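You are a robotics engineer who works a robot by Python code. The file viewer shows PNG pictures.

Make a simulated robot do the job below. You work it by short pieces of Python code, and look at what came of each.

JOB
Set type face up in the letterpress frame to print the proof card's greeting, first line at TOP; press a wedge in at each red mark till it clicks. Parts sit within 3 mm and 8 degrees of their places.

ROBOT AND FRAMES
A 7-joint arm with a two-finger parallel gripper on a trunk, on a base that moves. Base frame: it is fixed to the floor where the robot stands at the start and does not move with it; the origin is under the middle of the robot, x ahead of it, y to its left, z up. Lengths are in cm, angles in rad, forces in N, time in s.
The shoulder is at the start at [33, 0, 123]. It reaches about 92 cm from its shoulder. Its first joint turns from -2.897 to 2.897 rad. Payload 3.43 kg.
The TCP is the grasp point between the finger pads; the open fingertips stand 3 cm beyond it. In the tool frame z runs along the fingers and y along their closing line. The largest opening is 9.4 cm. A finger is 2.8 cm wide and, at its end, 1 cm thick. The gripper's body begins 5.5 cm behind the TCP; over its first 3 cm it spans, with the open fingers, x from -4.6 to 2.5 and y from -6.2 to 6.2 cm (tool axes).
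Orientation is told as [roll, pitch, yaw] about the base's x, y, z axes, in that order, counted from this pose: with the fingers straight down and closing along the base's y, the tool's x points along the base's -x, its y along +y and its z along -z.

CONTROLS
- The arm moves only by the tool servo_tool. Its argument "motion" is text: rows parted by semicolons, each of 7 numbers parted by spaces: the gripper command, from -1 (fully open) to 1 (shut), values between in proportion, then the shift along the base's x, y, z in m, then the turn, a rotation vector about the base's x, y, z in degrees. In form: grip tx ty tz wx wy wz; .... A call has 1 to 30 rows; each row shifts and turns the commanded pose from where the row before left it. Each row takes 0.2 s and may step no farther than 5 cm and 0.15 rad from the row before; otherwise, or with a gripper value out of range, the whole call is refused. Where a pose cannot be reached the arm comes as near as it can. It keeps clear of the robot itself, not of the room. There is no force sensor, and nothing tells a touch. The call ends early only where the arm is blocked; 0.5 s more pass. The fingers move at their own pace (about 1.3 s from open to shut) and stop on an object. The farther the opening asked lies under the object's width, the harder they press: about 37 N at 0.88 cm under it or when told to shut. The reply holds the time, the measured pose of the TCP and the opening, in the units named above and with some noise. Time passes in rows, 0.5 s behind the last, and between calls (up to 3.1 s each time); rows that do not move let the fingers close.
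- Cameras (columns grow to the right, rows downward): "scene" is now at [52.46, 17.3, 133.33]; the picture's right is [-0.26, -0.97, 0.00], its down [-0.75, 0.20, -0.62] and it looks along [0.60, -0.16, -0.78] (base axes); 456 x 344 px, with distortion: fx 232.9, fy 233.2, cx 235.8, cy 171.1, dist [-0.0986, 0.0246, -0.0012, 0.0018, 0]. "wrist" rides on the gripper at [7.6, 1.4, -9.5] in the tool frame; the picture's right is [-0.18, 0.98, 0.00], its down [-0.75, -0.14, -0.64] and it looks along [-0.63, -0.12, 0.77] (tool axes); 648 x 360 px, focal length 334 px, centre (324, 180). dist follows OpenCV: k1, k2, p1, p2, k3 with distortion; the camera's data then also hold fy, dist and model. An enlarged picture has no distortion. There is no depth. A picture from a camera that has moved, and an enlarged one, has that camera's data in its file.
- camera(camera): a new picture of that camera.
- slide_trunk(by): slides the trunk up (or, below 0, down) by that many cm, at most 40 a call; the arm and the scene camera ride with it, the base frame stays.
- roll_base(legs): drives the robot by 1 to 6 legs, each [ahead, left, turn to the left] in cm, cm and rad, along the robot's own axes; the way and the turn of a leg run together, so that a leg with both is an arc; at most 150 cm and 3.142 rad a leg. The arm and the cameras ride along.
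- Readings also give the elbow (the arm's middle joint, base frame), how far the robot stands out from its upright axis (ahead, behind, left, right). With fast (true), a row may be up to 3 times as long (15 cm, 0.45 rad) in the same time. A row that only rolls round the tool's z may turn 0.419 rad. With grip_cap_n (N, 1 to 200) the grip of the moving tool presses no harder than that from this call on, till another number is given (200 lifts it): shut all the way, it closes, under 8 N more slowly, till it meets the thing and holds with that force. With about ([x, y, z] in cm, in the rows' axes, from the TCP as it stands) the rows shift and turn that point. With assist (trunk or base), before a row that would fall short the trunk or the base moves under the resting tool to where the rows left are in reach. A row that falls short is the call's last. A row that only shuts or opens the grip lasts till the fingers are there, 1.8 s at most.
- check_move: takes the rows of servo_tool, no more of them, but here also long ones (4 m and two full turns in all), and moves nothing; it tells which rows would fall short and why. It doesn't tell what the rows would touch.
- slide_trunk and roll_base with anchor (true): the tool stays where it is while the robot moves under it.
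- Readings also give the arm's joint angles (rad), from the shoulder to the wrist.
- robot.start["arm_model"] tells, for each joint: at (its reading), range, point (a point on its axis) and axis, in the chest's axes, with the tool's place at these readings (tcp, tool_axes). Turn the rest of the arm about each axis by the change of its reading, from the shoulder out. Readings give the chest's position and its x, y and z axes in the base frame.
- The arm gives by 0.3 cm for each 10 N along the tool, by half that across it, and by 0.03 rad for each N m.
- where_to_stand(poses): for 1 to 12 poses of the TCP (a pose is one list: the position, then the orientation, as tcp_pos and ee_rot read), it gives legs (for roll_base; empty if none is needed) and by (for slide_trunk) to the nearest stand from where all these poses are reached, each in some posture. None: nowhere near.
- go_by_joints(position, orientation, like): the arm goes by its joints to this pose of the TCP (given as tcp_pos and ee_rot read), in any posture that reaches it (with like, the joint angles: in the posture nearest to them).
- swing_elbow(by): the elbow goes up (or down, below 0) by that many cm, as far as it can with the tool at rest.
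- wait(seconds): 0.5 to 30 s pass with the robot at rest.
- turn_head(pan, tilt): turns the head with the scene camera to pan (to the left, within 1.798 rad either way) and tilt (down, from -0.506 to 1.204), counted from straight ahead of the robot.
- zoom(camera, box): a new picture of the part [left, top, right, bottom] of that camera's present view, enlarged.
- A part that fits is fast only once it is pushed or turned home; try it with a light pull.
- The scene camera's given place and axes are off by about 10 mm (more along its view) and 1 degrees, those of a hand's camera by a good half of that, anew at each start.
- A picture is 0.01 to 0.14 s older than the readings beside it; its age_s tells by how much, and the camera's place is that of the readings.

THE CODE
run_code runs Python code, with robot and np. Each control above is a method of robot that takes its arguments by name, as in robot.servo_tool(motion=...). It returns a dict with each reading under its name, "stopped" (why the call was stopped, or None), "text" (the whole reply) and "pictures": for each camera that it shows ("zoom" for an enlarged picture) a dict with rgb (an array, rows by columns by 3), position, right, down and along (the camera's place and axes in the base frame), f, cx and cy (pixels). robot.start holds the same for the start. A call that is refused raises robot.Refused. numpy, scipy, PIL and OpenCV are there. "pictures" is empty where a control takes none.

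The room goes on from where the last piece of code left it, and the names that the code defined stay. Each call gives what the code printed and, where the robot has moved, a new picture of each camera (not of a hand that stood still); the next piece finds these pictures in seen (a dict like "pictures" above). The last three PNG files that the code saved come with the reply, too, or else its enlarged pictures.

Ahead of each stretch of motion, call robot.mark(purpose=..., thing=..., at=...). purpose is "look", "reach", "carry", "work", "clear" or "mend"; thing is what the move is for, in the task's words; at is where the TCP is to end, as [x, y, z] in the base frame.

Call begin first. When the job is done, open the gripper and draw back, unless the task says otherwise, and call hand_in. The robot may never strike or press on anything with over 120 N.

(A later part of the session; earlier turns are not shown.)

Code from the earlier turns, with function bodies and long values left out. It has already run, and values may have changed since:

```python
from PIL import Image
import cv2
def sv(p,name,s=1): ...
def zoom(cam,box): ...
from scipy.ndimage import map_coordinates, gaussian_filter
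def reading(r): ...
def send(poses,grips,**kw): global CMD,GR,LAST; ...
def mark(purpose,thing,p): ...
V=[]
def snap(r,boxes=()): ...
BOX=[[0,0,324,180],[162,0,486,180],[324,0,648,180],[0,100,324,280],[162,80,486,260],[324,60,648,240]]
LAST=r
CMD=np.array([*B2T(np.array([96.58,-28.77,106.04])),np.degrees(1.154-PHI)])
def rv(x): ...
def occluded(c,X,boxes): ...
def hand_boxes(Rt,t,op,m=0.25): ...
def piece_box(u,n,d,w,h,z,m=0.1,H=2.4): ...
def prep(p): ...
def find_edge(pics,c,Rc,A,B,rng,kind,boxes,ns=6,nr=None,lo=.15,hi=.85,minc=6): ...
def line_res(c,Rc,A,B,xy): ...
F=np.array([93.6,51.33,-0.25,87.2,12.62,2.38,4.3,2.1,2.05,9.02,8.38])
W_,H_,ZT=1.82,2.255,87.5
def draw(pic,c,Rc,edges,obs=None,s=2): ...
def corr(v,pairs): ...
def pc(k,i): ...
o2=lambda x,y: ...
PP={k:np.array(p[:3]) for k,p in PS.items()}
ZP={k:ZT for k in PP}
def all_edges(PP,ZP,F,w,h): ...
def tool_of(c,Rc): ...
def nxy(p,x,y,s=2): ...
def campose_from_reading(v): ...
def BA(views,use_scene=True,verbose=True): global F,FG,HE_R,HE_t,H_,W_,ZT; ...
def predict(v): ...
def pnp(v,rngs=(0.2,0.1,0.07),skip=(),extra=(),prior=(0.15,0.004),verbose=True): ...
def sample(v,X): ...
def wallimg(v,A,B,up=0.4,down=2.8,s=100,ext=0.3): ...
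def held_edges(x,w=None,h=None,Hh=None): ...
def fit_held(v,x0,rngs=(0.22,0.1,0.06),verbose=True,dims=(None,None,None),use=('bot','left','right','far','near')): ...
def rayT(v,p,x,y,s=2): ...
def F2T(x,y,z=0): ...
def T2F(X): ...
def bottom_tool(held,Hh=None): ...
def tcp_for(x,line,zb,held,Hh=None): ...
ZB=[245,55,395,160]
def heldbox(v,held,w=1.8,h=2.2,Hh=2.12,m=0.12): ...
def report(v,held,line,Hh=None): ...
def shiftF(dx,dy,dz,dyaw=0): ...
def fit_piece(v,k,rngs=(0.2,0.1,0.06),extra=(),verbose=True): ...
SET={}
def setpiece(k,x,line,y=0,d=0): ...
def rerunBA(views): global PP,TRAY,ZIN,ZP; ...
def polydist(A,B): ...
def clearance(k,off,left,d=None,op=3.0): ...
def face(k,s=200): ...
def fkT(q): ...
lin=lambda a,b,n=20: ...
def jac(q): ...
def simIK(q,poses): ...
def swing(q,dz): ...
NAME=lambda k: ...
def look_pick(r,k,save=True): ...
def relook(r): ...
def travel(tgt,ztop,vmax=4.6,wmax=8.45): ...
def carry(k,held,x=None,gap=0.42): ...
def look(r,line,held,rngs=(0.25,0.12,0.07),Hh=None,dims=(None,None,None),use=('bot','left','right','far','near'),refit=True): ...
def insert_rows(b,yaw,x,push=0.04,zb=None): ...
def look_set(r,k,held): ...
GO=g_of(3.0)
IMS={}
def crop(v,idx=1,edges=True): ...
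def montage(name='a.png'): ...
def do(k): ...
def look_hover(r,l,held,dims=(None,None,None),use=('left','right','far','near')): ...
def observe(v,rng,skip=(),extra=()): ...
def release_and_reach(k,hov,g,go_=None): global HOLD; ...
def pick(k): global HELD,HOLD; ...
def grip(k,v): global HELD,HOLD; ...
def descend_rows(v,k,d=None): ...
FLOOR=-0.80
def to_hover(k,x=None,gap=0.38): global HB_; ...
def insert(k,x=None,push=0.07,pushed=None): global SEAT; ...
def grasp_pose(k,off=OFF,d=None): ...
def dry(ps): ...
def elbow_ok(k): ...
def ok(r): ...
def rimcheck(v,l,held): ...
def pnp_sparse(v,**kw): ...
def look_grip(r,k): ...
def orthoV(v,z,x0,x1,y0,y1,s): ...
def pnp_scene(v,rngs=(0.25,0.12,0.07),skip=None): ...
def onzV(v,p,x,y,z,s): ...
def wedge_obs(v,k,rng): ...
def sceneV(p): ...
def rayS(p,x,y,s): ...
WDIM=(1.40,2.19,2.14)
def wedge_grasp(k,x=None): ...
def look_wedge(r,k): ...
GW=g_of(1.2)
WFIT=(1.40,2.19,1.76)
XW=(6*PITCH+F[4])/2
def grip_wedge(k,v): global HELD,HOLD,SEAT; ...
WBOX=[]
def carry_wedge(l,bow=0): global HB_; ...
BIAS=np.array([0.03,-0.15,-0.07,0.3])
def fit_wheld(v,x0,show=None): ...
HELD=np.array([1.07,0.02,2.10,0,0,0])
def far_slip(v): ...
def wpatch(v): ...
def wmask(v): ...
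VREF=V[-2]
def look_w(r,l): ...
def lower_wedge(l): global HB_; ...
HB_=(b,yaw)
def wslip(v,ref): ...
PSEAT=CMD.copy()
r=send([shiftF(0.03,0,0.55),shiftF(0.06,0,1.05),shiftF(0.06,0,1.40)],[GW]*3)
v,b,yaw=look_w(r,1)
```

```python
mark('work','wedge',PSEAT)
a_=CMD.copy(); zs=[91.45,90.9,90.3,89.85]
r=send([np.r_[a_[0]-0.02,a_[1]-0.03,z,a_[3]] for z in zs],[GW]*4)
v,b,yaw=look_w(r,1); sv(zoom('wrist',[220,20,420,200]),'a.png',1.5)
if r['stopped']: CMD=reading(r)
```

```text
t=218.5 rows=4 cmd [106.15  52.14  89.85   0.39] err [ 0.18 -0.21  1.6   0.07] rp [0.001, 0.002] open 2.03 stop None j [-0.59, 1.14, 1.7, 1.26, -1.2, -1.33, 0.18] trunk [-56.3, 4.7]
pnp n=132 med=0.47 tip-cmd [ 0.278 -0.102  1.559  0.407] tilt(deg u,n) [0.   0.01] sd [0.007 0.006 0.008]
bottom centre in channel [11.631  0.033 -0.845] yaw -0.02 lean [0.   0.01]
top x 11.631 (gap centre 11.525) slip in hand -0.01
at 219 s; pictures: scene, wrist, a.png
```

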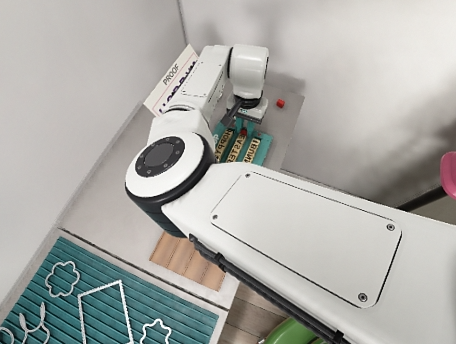

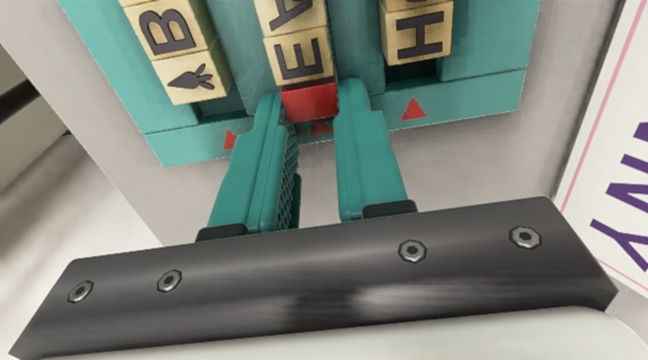

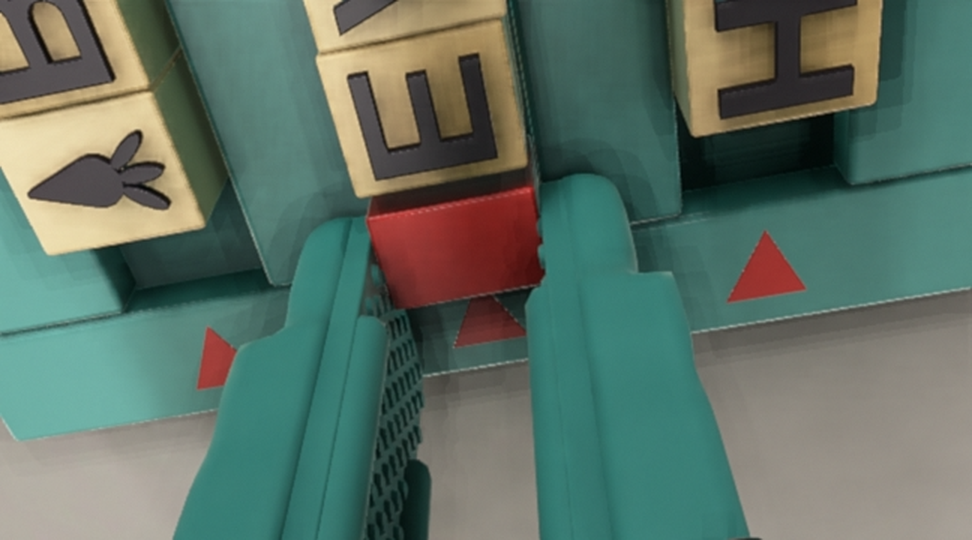

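```python
def ease_off(zn):
    a_=CMD.copy(); return send([np.r_[a_[0]+0.06*s,a_[1]+0.02*s,a_[2]+(zn-a_[2])*s,a_[3]] for s in(.45,.85,1)],[GW]*3)
r=ease_off(91.28); v,b,yaw=look_w(r,1)
def wedge_height(v):
    """far top edge of the wedge, measured against the frame"""
    return None
r=send([CMD.copy(),shiftF(0,0,0.25),shiftF(0,0,0.55)],[GW]*3,grip_cap_n=2)
v,b,yaw=look_w(r,1); sv(zoom('wrist',[220,20,420,200]),'a.png',1.5)
```

```text
t=219.3 rows=3 cmd [106.21  52.16  91.28   0.39] err [ 0.11 -0.25  0.17  0.07] rp [0.003, -0.001] open 2.03 stop None j [-0.6, 1.14, 1.7, 1.27, -1.19, -1.34, 0.18] trunk [-56.3, 4.7]
pnp n=134 med=0.45 tip-cmd [ 0.215 -0.125  0.13   0.411] tilt(deg u,n) [0.13 0.11] sd [0.007 0.006 0.008]
bottom centre in channel [11.631  0.032 -0.846] yaw -0.02 lean [0.13 0.11]
top x 11.627 (gap centre 11.525) slip in hand -0.02
t=220.4 rows=3 cmd [106.21  52.16  91.83   0.39] err [ 0.01 -0.28 -0.07  0.47] rp [0.002, -0.003] open 2.18 stop None j [-0.61, 1.15, 1.69, 1.28, -1.19, -1.34, 0.17] trunk [-56.3, 4.7]
pnp n=130 med=0.46 tip-cmd [ 0.091 -0.134 -0.026  0.991] tilt(deg u,n) [0.23 0.15] sd [0.008 0.006 0.008]
bottom centre in channel [11.509  0.016 -0.453] yaw 0.56 lean [0.23 0.15]
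top x 11.500 (gap centre 11.525) slip in hand -0.01
at 220 s; pictures: scene, wrist, a.png
```

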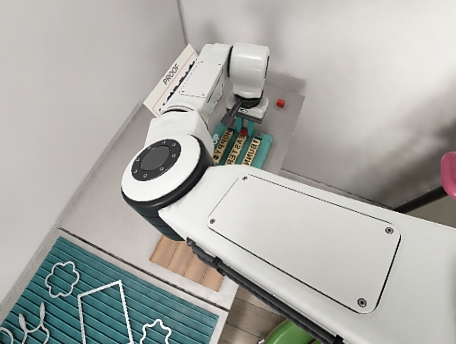

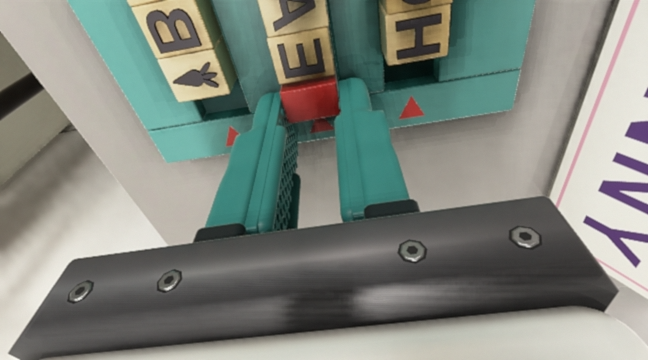

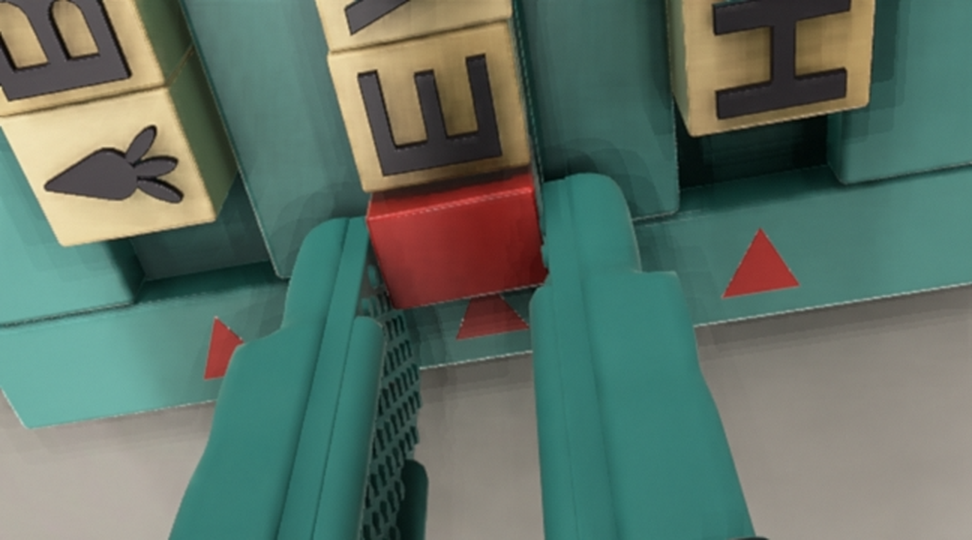

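```python
mark('mend','wedge',PSEAT)
a_=CMD.copy()
r=send([a_,shiftF(-0.1,-0.04,-0.15),shiftF(-0.14,-0.06,-0.36)],[GW]*3,grip_cap_n=200); v,b,yaw=look_w(r,1)
r=send([shiftF(0,0,-0.33)],[GW]); v,b,yaw=look_w(r,1)
sv(zoom('wrist',[220,20,420,200]),'a.png',1.5)
```

```text
t=221.3 rows=3 cmd [106.07  52.1   91.47   0.39] err [ 0.13 -0.3  -0.02  0.41] rp [0.0, -0.003] open 2.07 stop None j [-0.6, 1.14, 1.7, 1.27, -1.18, -1.34, 0.17] trunk [-56.3, 4.7]
pnp n=136 med=0.47 tip-cmd [ 0.268 -0.072 -0.003  0.885] tilt(deg u,n) [0.22 0.2 ] sd [0.007 0.006 0.009]
bottom centre in channel [11.547  0.018 -0.79 ] yaw 0.46 lean [0.22 0.2 ]
top x 11.539 (gap centre 11.525) slip in hand -0.02
t=221.8 rows=1 cmd [106.07  52.1   91.14   0.39] err [ 0.24 -0.25  0.29  0.41] rp [0.002, -0.003] open 2.07 stop None j [-0.6, 1.14, 1.69, 1.27, -1.18, -1.34, 0.18] trunk [-56.3, 4.7]
pnp n=135 med=0.48 tip-cmd [ 0.352 -0.054  0.275  0.911] tilt(deg u,n) [0.18 0.21] sd [0.007 0.006 0.008]
bottom centre in channel [11.631  0.035 -0.842] yaw 0.48 lean [0.18 0.21]
top x 11.624 (gap centre 11.525) slip in hand -0.01
at 222 s; pictures: scene, wrist, a.png
```

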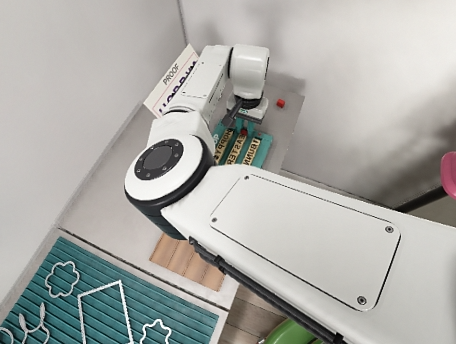

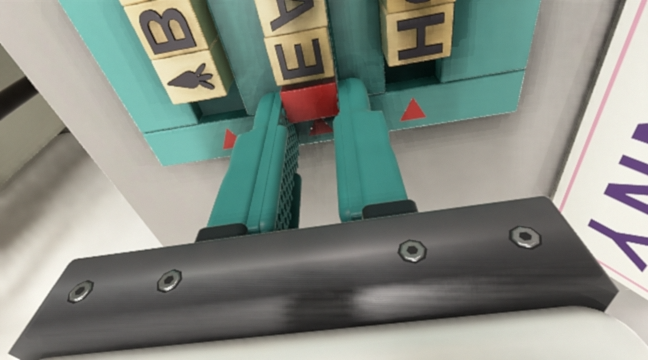

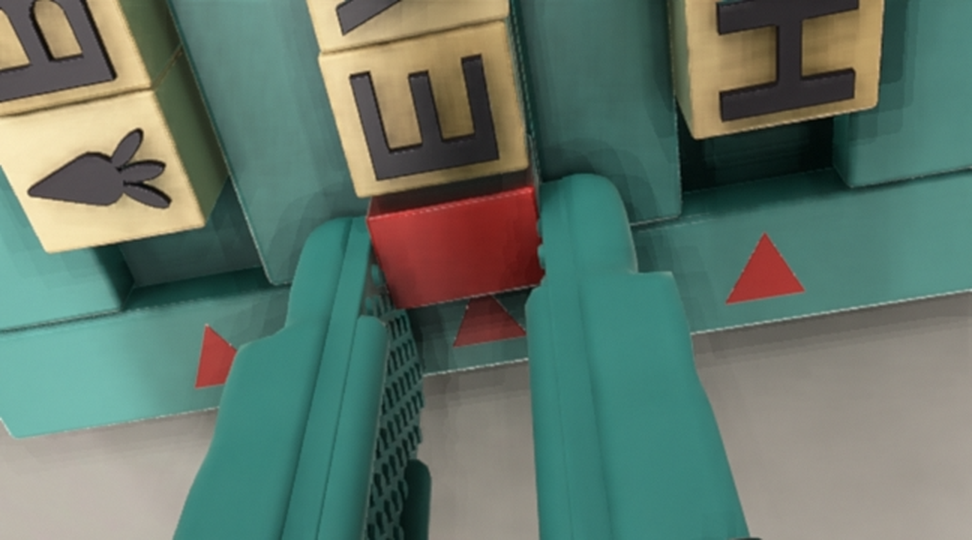

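```python
mark('work','wedge',PSEAT)
a_=CMD.copy()
rows=[a_+[.1,.02,-.35,-.15],a_+[.17,.04,-.65,-.3],a_+[.17,.04,-.65,-.3],a_+[.17,.04,-.2,-.3],a_+[.17,.04,.2,-.3]]
r=send(rows,[GW]*5); v,b,yaw=look_w(r,1)
r=send([CMD.copy()]*3,[GW]*3,grip_cap_n=1); v,b,yaw=look_w(r,1); sv(zoom('wrist',[220,20,420,200]),'a.png',1.5)
```

```text
t=223.0 rows=5 cmd [106.24  52.14  91.34   0.09] err [ 0.07 -0.28  0.09  0.37] rp [0.002, -0.003] open 2.07 stop None j [-0.6, 1.14, 1.69, 1.27, -1.18, -1.34, 0.18] trunk [-56.3, 4.7]
pnp n=135 med=0.47 tip-cmd [ 0.189 -0.095  0.07   1.047] tilt(deg u,n) [0.12 0.13] sd [0.007 0.006 0.008]
bottom centre in channel [11.636  0.035 -0.846] yaw 0.32 lean [0.12 0.13]
top x 11.631 (gap centre 11.525) slip in hand -0.01
t=224.1 rows=3 cmd [106.24  52.14  91.34   0.09] err [ 0.09 -0.25  0.08  0.25] rp [0.0, -0.001] open 2.15 stop None j [-0.6, 1.14, 1.69, 1.26, -1.18, -1.34, 0.18] trunk [-56.3, 4.7]
pnp n=129 med=0.42 tip-cmd [ 0.208 -0.063  0.054  0.755] tilt(deg u,n) [0.1  0.06] sd [0.007 0.006 0.008]
bottom centre in channel [11.655  0.07  -0.861] yaw 0.03 lean [0.11 0.06]
top x 11.651 (gap centre 11.525) slip in hand -0.02
at 224 s; pictures: scene, wrist, a.png
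```

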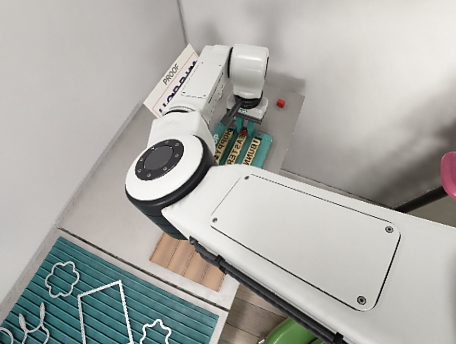

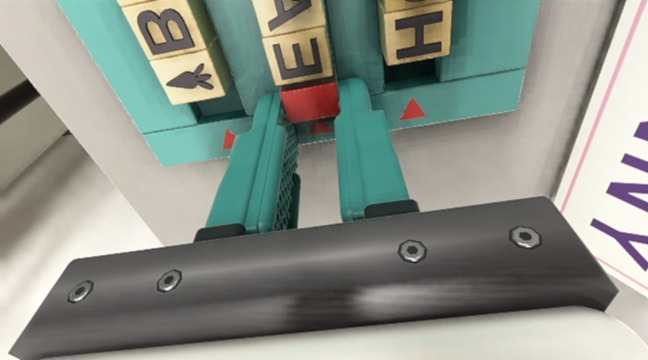

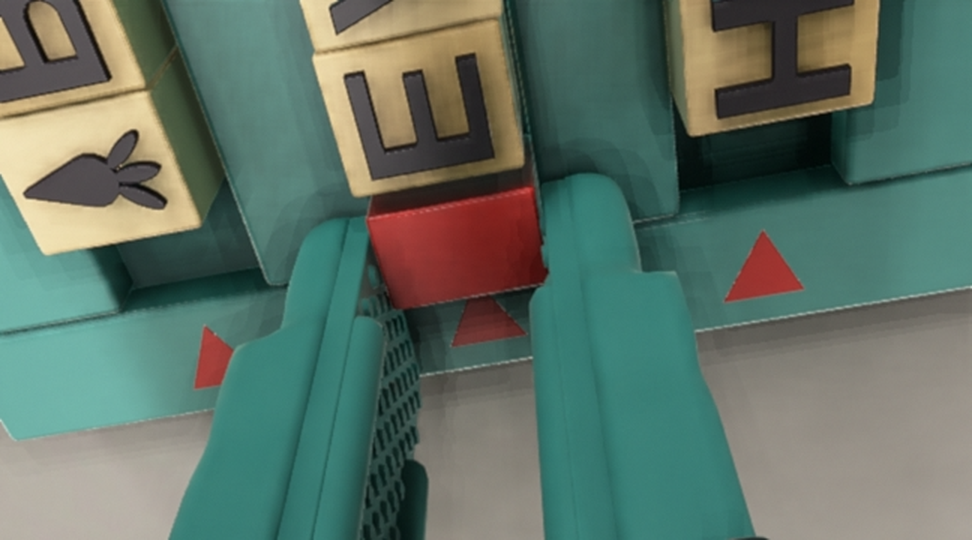

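```python
def wedge_in_frame(v,l,zt=1.30,show=False):
    s=200; x0,y1=10.4,(1-l)*F[6]+1.5; im=orthoV(v,zt,x0,12.9,y1-3.0,y1,s).astype(float); red=im[...,0]-0.5*(im[...,1]+im[...,2])
    def edge(pr,lo,hi,sg):
        g=sg*gaussian_filter(np.gradient(pr),2.0); k=lo+int(np.argmax(g[lo:hi])); den=g[k-1]-2*g[k]+g[k+1]; return k+0.5*(g[k-1]-g[k+1])/den
    far=[x0+edge(red[a_:a_+40].mean(0),340,450,-1)/s for a_ in(130,440)]
    low=y1-edge(red[:,160:200].mean(1),480,560,-1)/s-(1-l)*F[6]
    return np.array([np.mean(far),low,np.degrees(np.arctan2(far[1]-far[0],1.55))]),im.astype(np.uint8)
ims=[]
for v in V[-10:]:
    q,im=wedge_in_frame(v,1); ims.append(cv2.resize(im,None,fx=.6,fy=.6,interpolation=cv2.INTER_AREA))
    with np.printoptions(precision=3): print('cmd z %.2f open %.2f'%(v['cmd'][2],v['open']),'far face x, side y, turn:',q)
Image.fromarray(np.vstack([np.hstack(ims[:5]),np.hstack(ims[5:])])).save('a.png')
```

```text
cmd z 91.53 open 2.03 far face x, side y, turn: [12.194 -1.107  0.936]
cmd z 90.43 open 2.03 far face x, side y, turn: [12.313 -1.092  0.891]
cmd z 91.83 open 2.03 far face x, side y, turn: [12.502 -1.165  1.157]
cmd z 89.85 open 2.03 far face x, side y, turn: [12.32  -1.09   1.128]
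cmd z 91.28 open 2.03 far face x, side y, turn: [12.318 -1.094  1.023]
cmd z 91.83 open 2.18 far face x, side y, turn: [12.416 -1.198  1.591]
cmd z 91.47 open 2.07 far face x, side y, turn: [12.262 -1.124  1.473]
cmd z 91.14 open 2.07 far face x, side y, turn: [12.318 -1.097  1.503]
cmd z 91.34 open 2.07 far face x, side y, turn: [12.323 -1.094  1.353]
cmd z 91.34 open 2.15 far face x, side y, turn: [12.335 -1.05   1.045]
at 224 s; pictures: a.png
```

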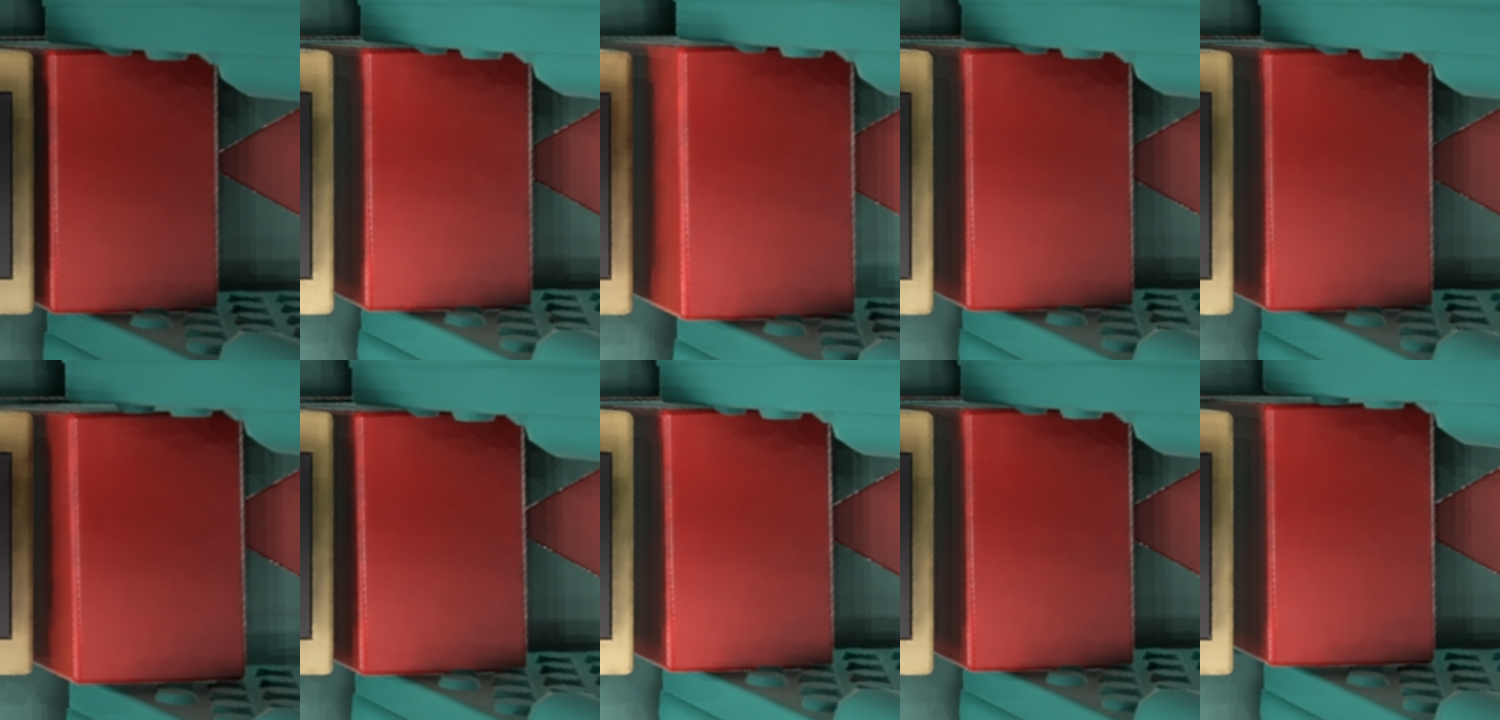

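```python
mark('work','wedge',PSEAT)
a_=CMD.copy()+[0,-0.035,0,0]
r=send([a_,a_,a_+[0,0,-.25,0],a_+[0,0,-.6,0],a_+[0,0,-.6,0],a_+[0,0,-.3,0],a_+[0,0,-.1,0]],[GW]*7,grip_cap_n=200); v,b,yaw=look_w(r,1); print(wedge_in_frame(v,1)[0].round(3).tolist())
mark('clear','wedge',PSEAT)
r=send([CMD.copy()],[GO]); v,b,yaw=look_w(r,1); q,im=wedge_in_frame(v,1); print(q.round(3).tolist())
sv(zoom('wrist',[220,20,420,200]),'a.png',1.5)
```

```text
t=225.7 rows=7 cmd [106.24  52.11  91.24   0.09] err [ 0.12 -0.29  0.27  0.02] rp [0.005, 0.0] open 2.07 stop None j [-0.6, 1.15, 1.7, 1.27, -1.19, -1.33, 0.17] trunk [-56.3, 4.7]
pnp n=133 med=0.50 tip-cmd [ 0.209 -0.111  0.151  0.798] tilt(deg u,n) [0.04 0.39] sd [0.007 0.006 0.009]
bottom centre in channel [11.654 -0.006 -0.863] yaw 0.07 lean [0.05 0.39]
top x 11.652 (gap centre 11.525) slip in hand -0.01
[12.334, -1.137, 0.873]
t=226.6 rows=1 cmd [106.24  52.11  91.24   0.09] err [ 0.01 -0.4  -0.1   0.02] rp [0.005, 0.0] open 3.0 stop None j [-0.6, 1.15, 1.71, 1.28, -1.19, -1.33, 0.17] trunk [-56.3, 4.7]
pnp n=129 med=0.48 tip-cmd [ 0.182 -0.282  0.02   0.739] tilt(deg u,n) [0.11 0.39] sd [0.007 0.006 0.009]
bottom centre in channel [11.626 -0.176 -0.995] yaw 0.01 lean [0.11 0.38]
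top x 11.621 (gap centre 11.525) slip in hand -0.22
[12.345, -1.123, 0.608]
at 227 s; pictures: scene, wrist, a.png
```

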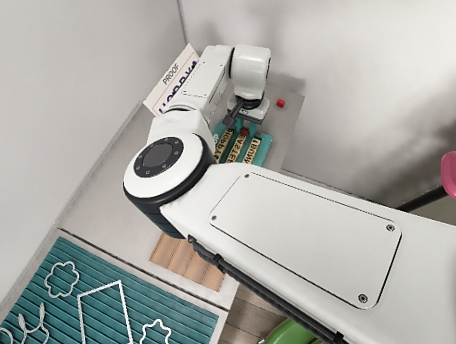

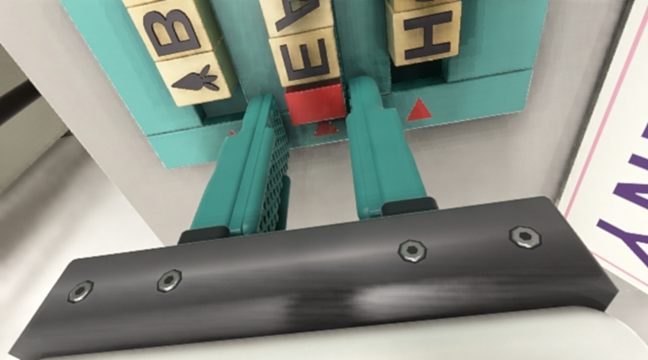

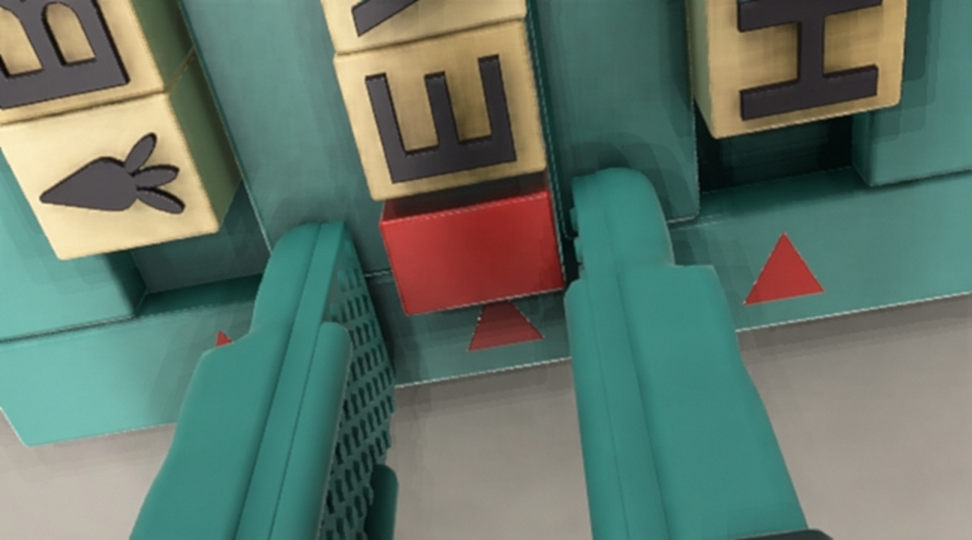

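```python
mark('mend','wedge',CMD+[0,0.1,0.35,0])
p_=shiftF(0.0,0.12,0.33)
r=send([p_,p_],[GO,GW]); v=snap(r,BOX+[ZB]); VREF=v
predict(v); ex=[heldbox(v,HELD,w=1.4,m=0.3)]; pnp(v,rngs=(0.25,0.12,0.07),extra=ex,prior=(0.25,0.006))
q,_=wedge_in_frame(v,1); print(q.round(3).tolist())
HELD=np.r_[v['Rt'].T@(F2T(q[0]-0.69,q[1]+1.094,1.30)-v['t']),0,0,0]; print('held',HELD[:3])
a_=CMD.copy()
r=send([a_+[0,0,.25,0],a_+[0,0,.45,0],a_+[0,0,.45,0],a_+[0,0,.1,0],a_+[0,0,-.25,0],a_+[0,0,-.5,0]],[GW]*6); v,b,yaw=look_w(r,1); print(wedge_in_frame(v,1)[0].round(3).tolist())
sv(zoom('wrist',[220,20,420,200]),'a.png',1.5)
```

```text
t=227.5 rows=2 cmd [106.24  52.23  91.57   0.09] err [ 0.07 -0.37 -0.1   0.02] rp [0.004, 0.0] open 2.12 stop None j [-0.6, 1.15, 1.7, 1.27, -1.19, -1.33, 0.18] trunk [-56.3, 4.7]
pnp n=125 med=0.46 tip-cmd [ 0.23  -0.162 -0.073  0.677] tilt(deg u,n) [0.05 0.3 ] sd [0.008 0.006 0.008]
[12.336, -1.063, 0.598]
held [ 1.1  -0.    2.18]
t=228.9 rows=6 cmd [106.24  52.23  91.07   0.09] err [ 0.05 -0.39  0.41  0.14] rp [0.003, -0.001] open 2.12 stop None j [-0.6, 1.15, 1.7, 1.27, -1.19, -1.34, 0.18] trunk [-56.3, 4.7]
pnp n=126 med=0.48 tip-cmd [ 0.206 -0.186  0.437  0.718] tilt(deg u,n) [0.13 0.28] sd [0.008 0.006 0.008]
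bottom centre in channel [11.626  0.017 -0.831] yaw -0.01 lean [0.14 0.28]
top x 11.621 (gap centre 11.525) slip in hand -0.00
[12.315, -1.091, 0.723]
at 229 s; pictures: scene, wrist, a.png
```

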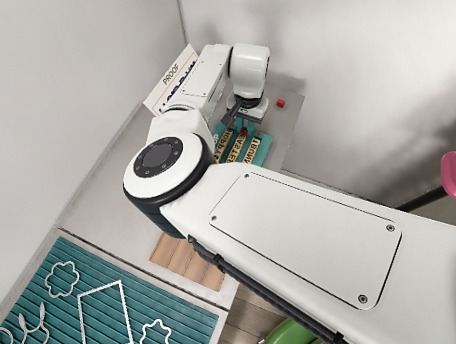

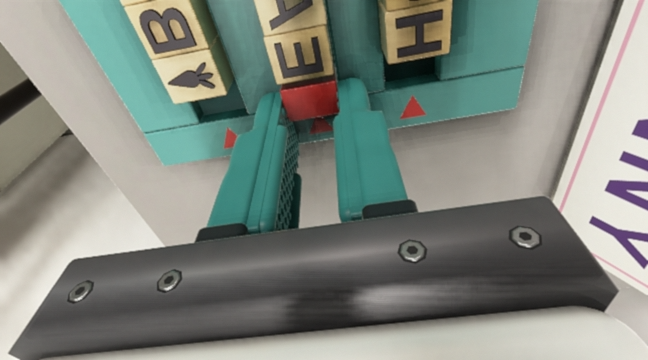

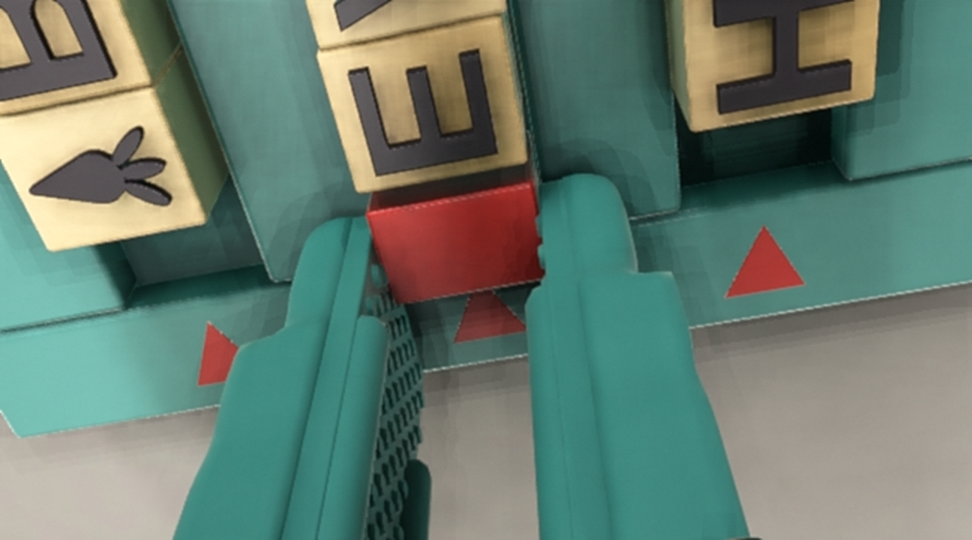

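```python
mark('clear','wedge',CMD+[0,0,0.15,0])
p_=CMD+[0,0,0.15,0]
r=send([p_,p_],[GO,GO]); v,b,yaw=look_w(r,1); print(wedge_in_frame(v,1)[0].round(3).tolist())
sv(zoom('wrist',[220,20,420,200]),'a.png',1.5)
```

```text
t=229.8 rows=2 cmd [106.24  52.23  91.22   0.09] err [ 0.02 -0.24 -0.12  0.14] rp [0.004, 0.001] open 3.0 stop None j [-0.6, 1.14, 1.7, 1.26, -1.19, -1.33, 0.18] trunk [-56.3, 4.7]
pnp n=129 med=0.50 tip-cmd [ 0.178 -0.154 -0.112  0.656] tilt(deg u,n) [-0.07  0.19] sd [0.006 0.006 0.009]
bottom centre in channel [11.594  0.048 -1.227] yaw -0.07 lean [-0.06  0.19]
top x 11.596 (gap centre 11.525) slip in hand -0.47
[12.325, -1.087, 0.588]
at 230 s; pictures: scene, wrist, a.png
```

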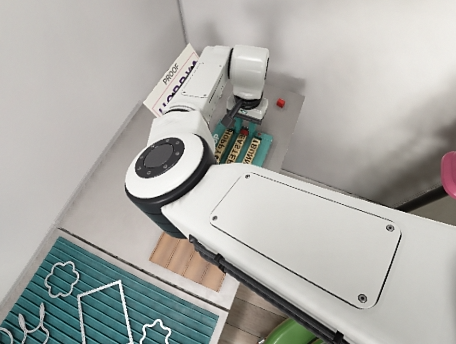

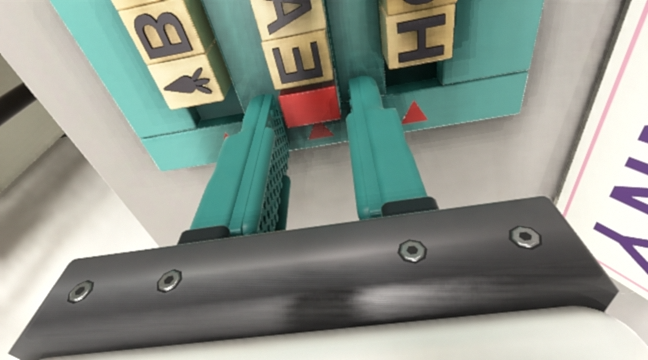

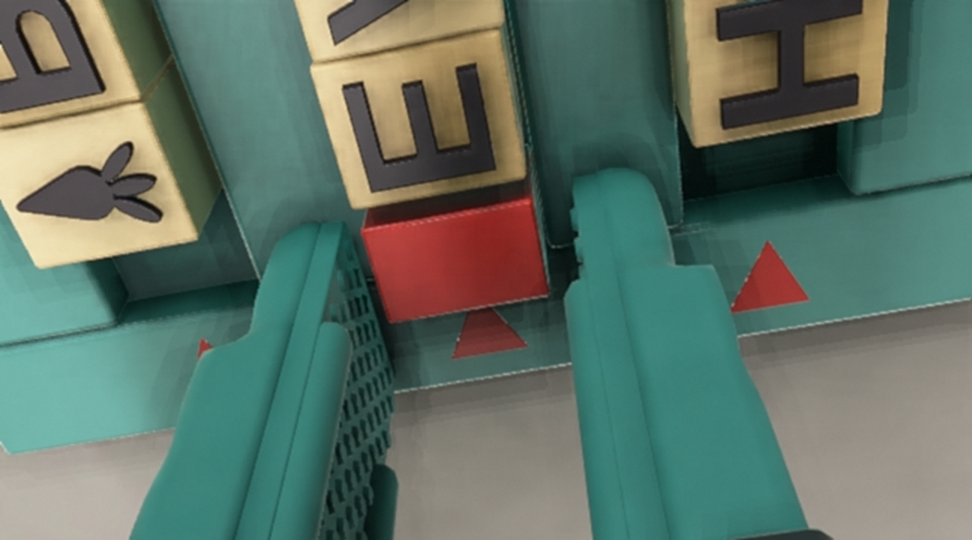

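```python
mark('work','wedge',CMD+[0,0,0.6,0])
r=send([CMD.copy()],[GW],grip_cap_n=1); v,b,yaw=look_w(r,1); print(wedge_in_frame(v,1)[0].round(3).tolist()); VREF=v
assert r['opening']<2.3
a_=CMD.copy(); r=send([a_+[0,0,.15,0],a_+[0,0,.35,0],a_+[0,0,.55,0]],[GW]*3); v,b,yaw=look_w(r,1); print(wedge_in_frame(v,1)[0].round(3).tolist())
sv(zoom('wrist',[220,20,420,200]),'a.png',1.5)
```

```text
t=231.7 rows=1 cmd [106.24  52.23  91.22   0.09] err [ 0.03 -0.27 -0.01  0.19] rp [0.001, 0.001] open 2.12 stop None j [-0.59, 1.14, 1.7, 1.26, -1.19, -1.33, 0.19] trunk [-56.3, 4.7]
pnp n=132 med=0.43 tip-cmd [ 0.222 -0.143 -0.022  0.643] tilt(deg u,n) [-0.08 -0.  ] sd [0.006 0.006 0.008]
bottom centre in channel [11.637  0.054 -1.137] yaw -0.08 lean [-0.08  0.  ]
top x 11.640 (gap centre 11.525) slip in hand -0.42
[12.395, -1.068, 0.923]
t=232.6 rows=3 cmd [106.24  52.23  91.77   0.09] err [ 0.06 -0.26  0.01  0.19] rp [-0.001, 0.001] open 2.13 stop None j [-0.6, 1.15, 1.69, 1.27, -1.2, -1.34, 0.18] trunk [-56.3, 4.7]
pnp n=121 med=0.47 tip-cmd [ 0.169 -0.145 -0.082  0.656] tilt(deg u,n) [-0.04 -0.01] sd [0.008 0.007 0.009]
bottom centre in channel [11.585  0.053 -0.647] yaw -0.07 lean [-0.04 -0.01]
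top x 11.586 (gap centre 11.525) slip in hand -0.00
[12.623, -1.177, 0.899]
at 233 s; pictures: scene, wrist, a.png
```

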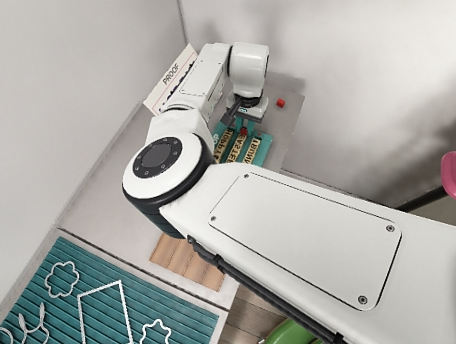

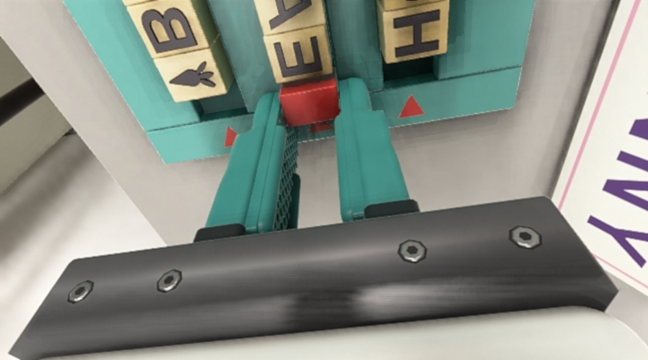

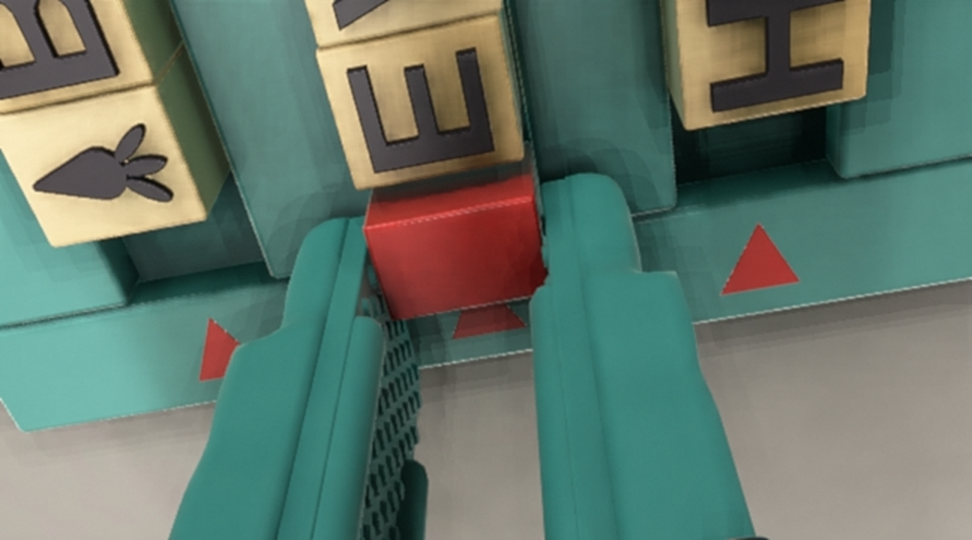

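```python
mark('mend','wedge',CMD+[0,0,-0.5,0])
a_=CMD.copy(); p_=a_+[-0.1,0,-0.47,0]
r=send([a_+[-.06,0,-.25,0],p_,p_],[GW,GW,GO]); v,b,yaw=look_w(r,1); print('let go, unpressed:',wedge_in_frame(v,1)[0].round(3).tolist())
sv(zoom('wrist',[220,20,420,200]),'a.png',1.5)
print('fingertip above wedge top',T2F(v['tip'])-[11.63,0,1.30])
```

```text
t=233.7 rows=3 cmd [106.14  52.23  91.3    0.09] err [ 0.08 -0.22  0.01  0.31] rp [-0.003, 0.003] open 2.94 stop None j [-0.6, 1.14, 1.7, 1.26, -1.19, -1.34, 0.19] trunk [-56.3, 4.7]
pnp n=135 med=0.50 tip-cmd [ 0.209 -0.129 -0.059  0.672] tilt(deg u,n) [-0.08 -0.07] sd [0.006 0.006 0.008]
bottom centre in channel [11.524  0.068 -1.093] yaw -0.06 lean [-0.08 -0.07]
top x 11.527 (gap centre 11.525) slip in hand -0.19
let go, unpressed: [12.418, -1.126, 0.779]
fingertip above wedge top [ 0.99  0.07 -1.07]
at 234 s; pictures: scene, wrist, a.png
```

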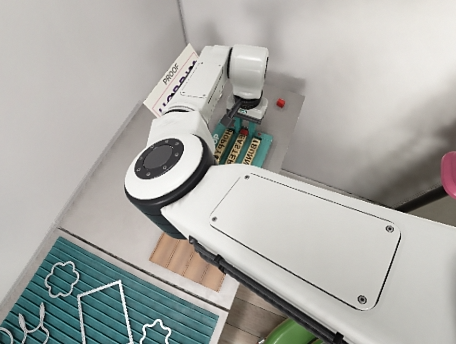

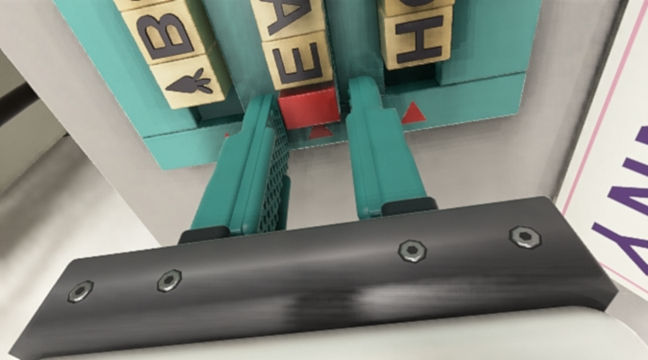

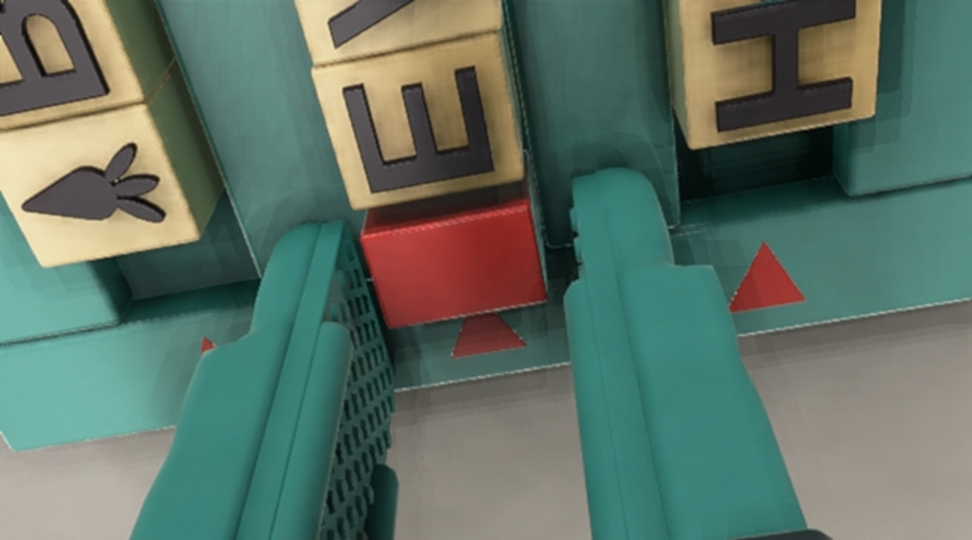

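```python
def tap(l,tipF,over=0.4,xo=0.9):
    """from open fingers round the wedge: rise, shut, press its top, rise"""
    d=np.array([11.63+xo-tipF[0],(1-l)*F[6]-tipF[1],0]); z0=tipF[2]
    at=lambda z,s=1:shiftF(d[0]*s,d[1]*s,z-z0)
    rows=[at(z0+0.7,.3),at(1.75,.8),at(1.95),at(1.95),at(1.55),at(1.2),at(1.30-over),at(1.30-over),at(1.5),at(2.1)]
    gs=[GO,GO,GO,1,1,1,1,1,1,1]
    mark('work','wedge',at(1.3)); r=send(rows,gs,grip_cap_n=200); ok(r); return r
def look_free(r,l):
    v=snap(r,BOX+[ZB]); predict(v); ex=[piece_box(*F2T(11.63,(1-j)*F[6])[:2],F[2],1.4,2.2,F[3]+1.35) for j in WDONE|{l}]
    pnp(v,rngs=(0.25,0.12,0.07),skip=tuple(SET),extra=ex+[piece_box(*PP[j],W_,H_,ZP[j]) for j in SET],prior=(0.25,0.006),verbose=False)
    pnp(v,rngs=(0.2,0.1,0.06),extra=ex,prior=(0.1,0.004)); q,im=wedge_in_frame(v,l); print('wedge',q.round(3).tolist(),'tip',T2F(v['tip'])); return v,q,im
WDONE=set()
r=tap(1,T2F(v['tip'])); v,q,im=look_free(r,1)
sv(zoom('wrist',[220,20,420,200]),'a.png',1.5); Image.fromarray(im).save('b.png')
```

```text
t=236.8 rows=10 cmd [106.04  52.16  93.17   0.09] err [-0.08 -0.31  0.19  0.14] rp [0.0, 0.003] open 0.0 stop None j [-0.61, 1.17, 1.69, 1.31, -1.21, -1.36, 0.17] trunk [-56.3, 4.7]
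pnp n=131 med=0.44 tip-cmd [ 0.09  -0.065  0.082  0.64 ] tilt(deg u,n) [0.04 0.01] sd [0.01  0.008 0.009]
wedge [12.203, -1.09, -4.852] tip [12.41  0.07  2.24]
at 237 s; pictures: scene, wrist, a.png, b.png
```

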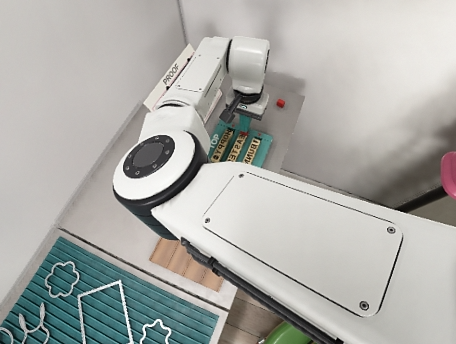

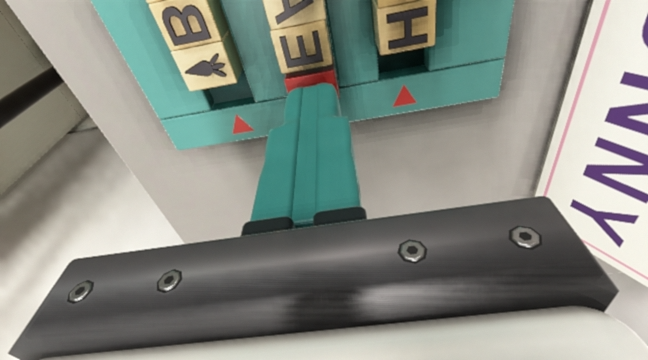

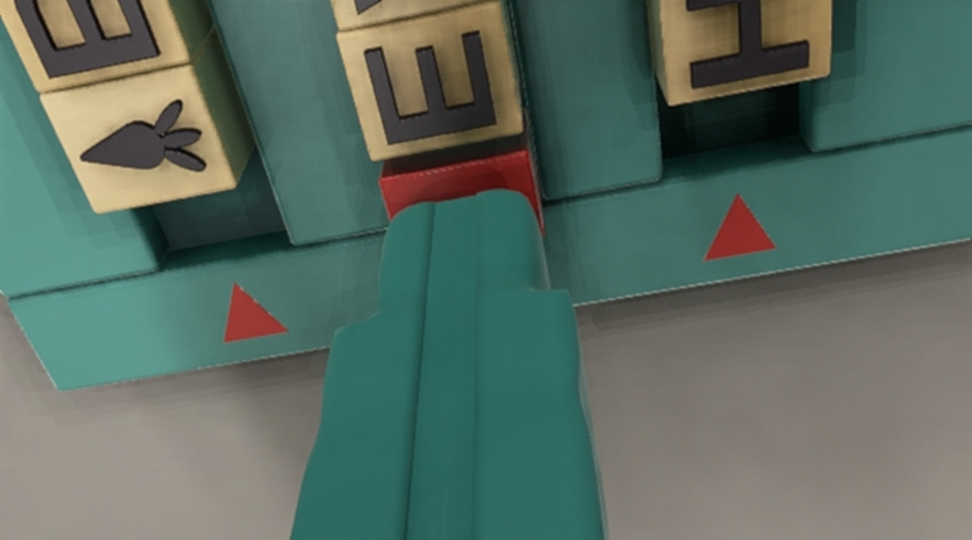

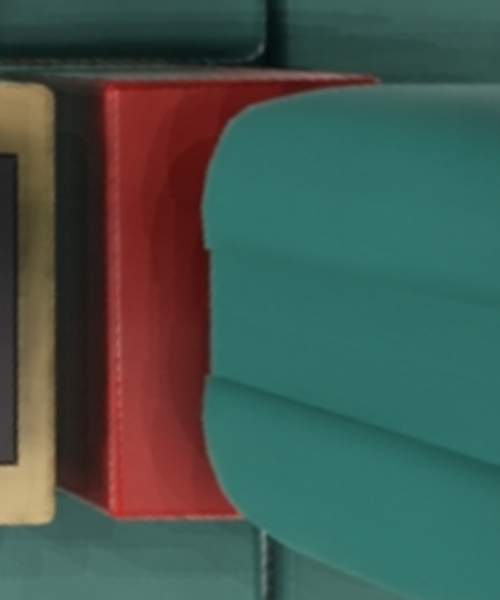

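```python
def near_edge(v,l,zt=1.30):
    s=200; x0,y1=10.4,(1-l)*F[6]+1.5; im=orthoV(v,zt,x0,12.9,y1-3.0,y1,s).astype(float); pr=im[120:480,:,0].mean(0)
    g=gaussian_filter(np.gradient(pr),1.5); k=85+int(np.argmax(g[85:160])); return round(x0+k/s,3)
print('near edge: now',near_edge(V[-1],1),'caught',near_edge(V[-2],1),'pressed+open',near_edge(V[-5],1),'pressing',near_edge(V[-6],1))
tp=T2F(v['tip']); mark('work','wedge',shiftF(0.2,0,0.35-tp[2]))
a_=shiftF(0.12,-0.03,0); rows=[a_,shiftF(0.15,-0.03,-0.6),shiftF(0.15,-0.03,-1.4),shiftF(0.15,-0.03,0.4-tp[2])]
r=send([CMD.copy()]+rows[1:],[GO]*4); v,q,im=look_free(r,1)
```

```text
near edge: now 10.935 caught 11.015 pressed+open 10.94 pressing 10.935
t=238.7 rows=4 cmd [106.19  52.13  91.33   0.09] err [-0.03 -0.2   0.05  0.14] rp [0.0, 0.003] open 3.02 stop None j [-0.6, 1.14, 1.7, 1.27, -1.19, -1.34, 0.18] trunk [-56.3, 4.7]
pnp n=133 med=0.47 tip-cmd [ 0.076 -0.068  0.112  0.637] tilt(deg u,n) [-0.1  -0.03] sd [0.007 0.006 0.008]
wedge [12.325, -1.088, 0.718] tip [12.55  0.03  0.43]
at 239 s; pictures: scene, wrist, 1105_zoom.png, 1106_zoom.png, 1107_zoom.png
```

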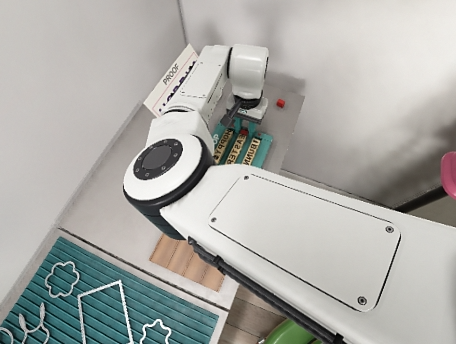

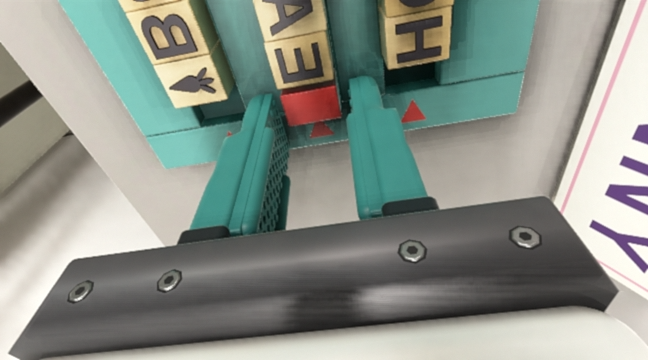

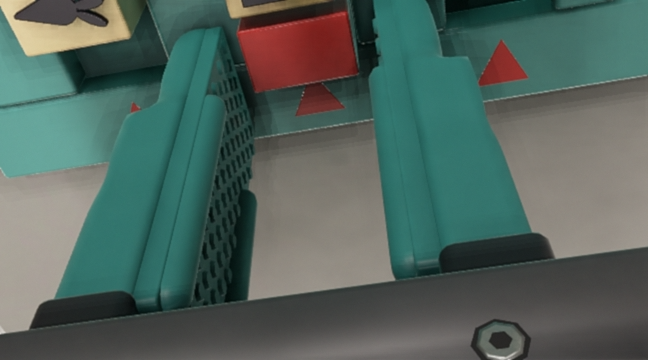

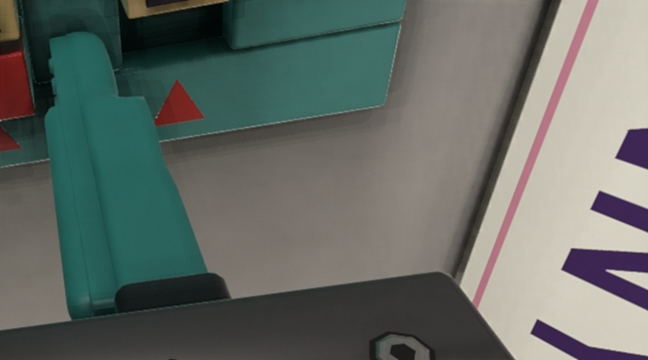

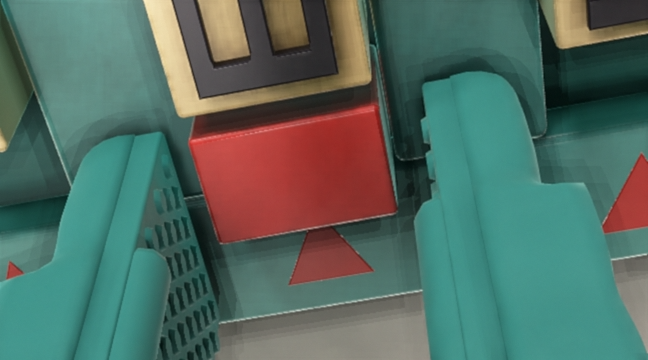

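```python
WDONE={1}; HOLD=None; SEAT=None
WBOX=[piece_box(*F2T(11.63,0)[:2],F[2],1.4,2.2,F[3]+1.35)]
k='w3'; IMS.clear(); WOFF=0.85; g=wedge_grasp(k)+[0,0.15,0,0]; t=dry(travel(g+[0,0,1.6,0],93.9)+[g]); print(t); assert 'every row' in t
r=release_and_reach(k,g+[0,0,1.6,0],g); v=look_wedge(r,k)
```

```text
every row is in reach
t=241.1 rows=10 cmd [122.79  45.62  91.84 -13.05] err [ 0.16 -0.22  0.02 -0.01] rp [-0.001, -0.002] open 3.02 stop None j [-0.04, 1.16, 1.52, 0.73, -1.26, -1.3, 0.44] trunk [-56.3, 4.7]
wedge seen - model [-0.02 -0.15 -0.25] 39
at 241 s; pictures: scene, wrist, a.png
```

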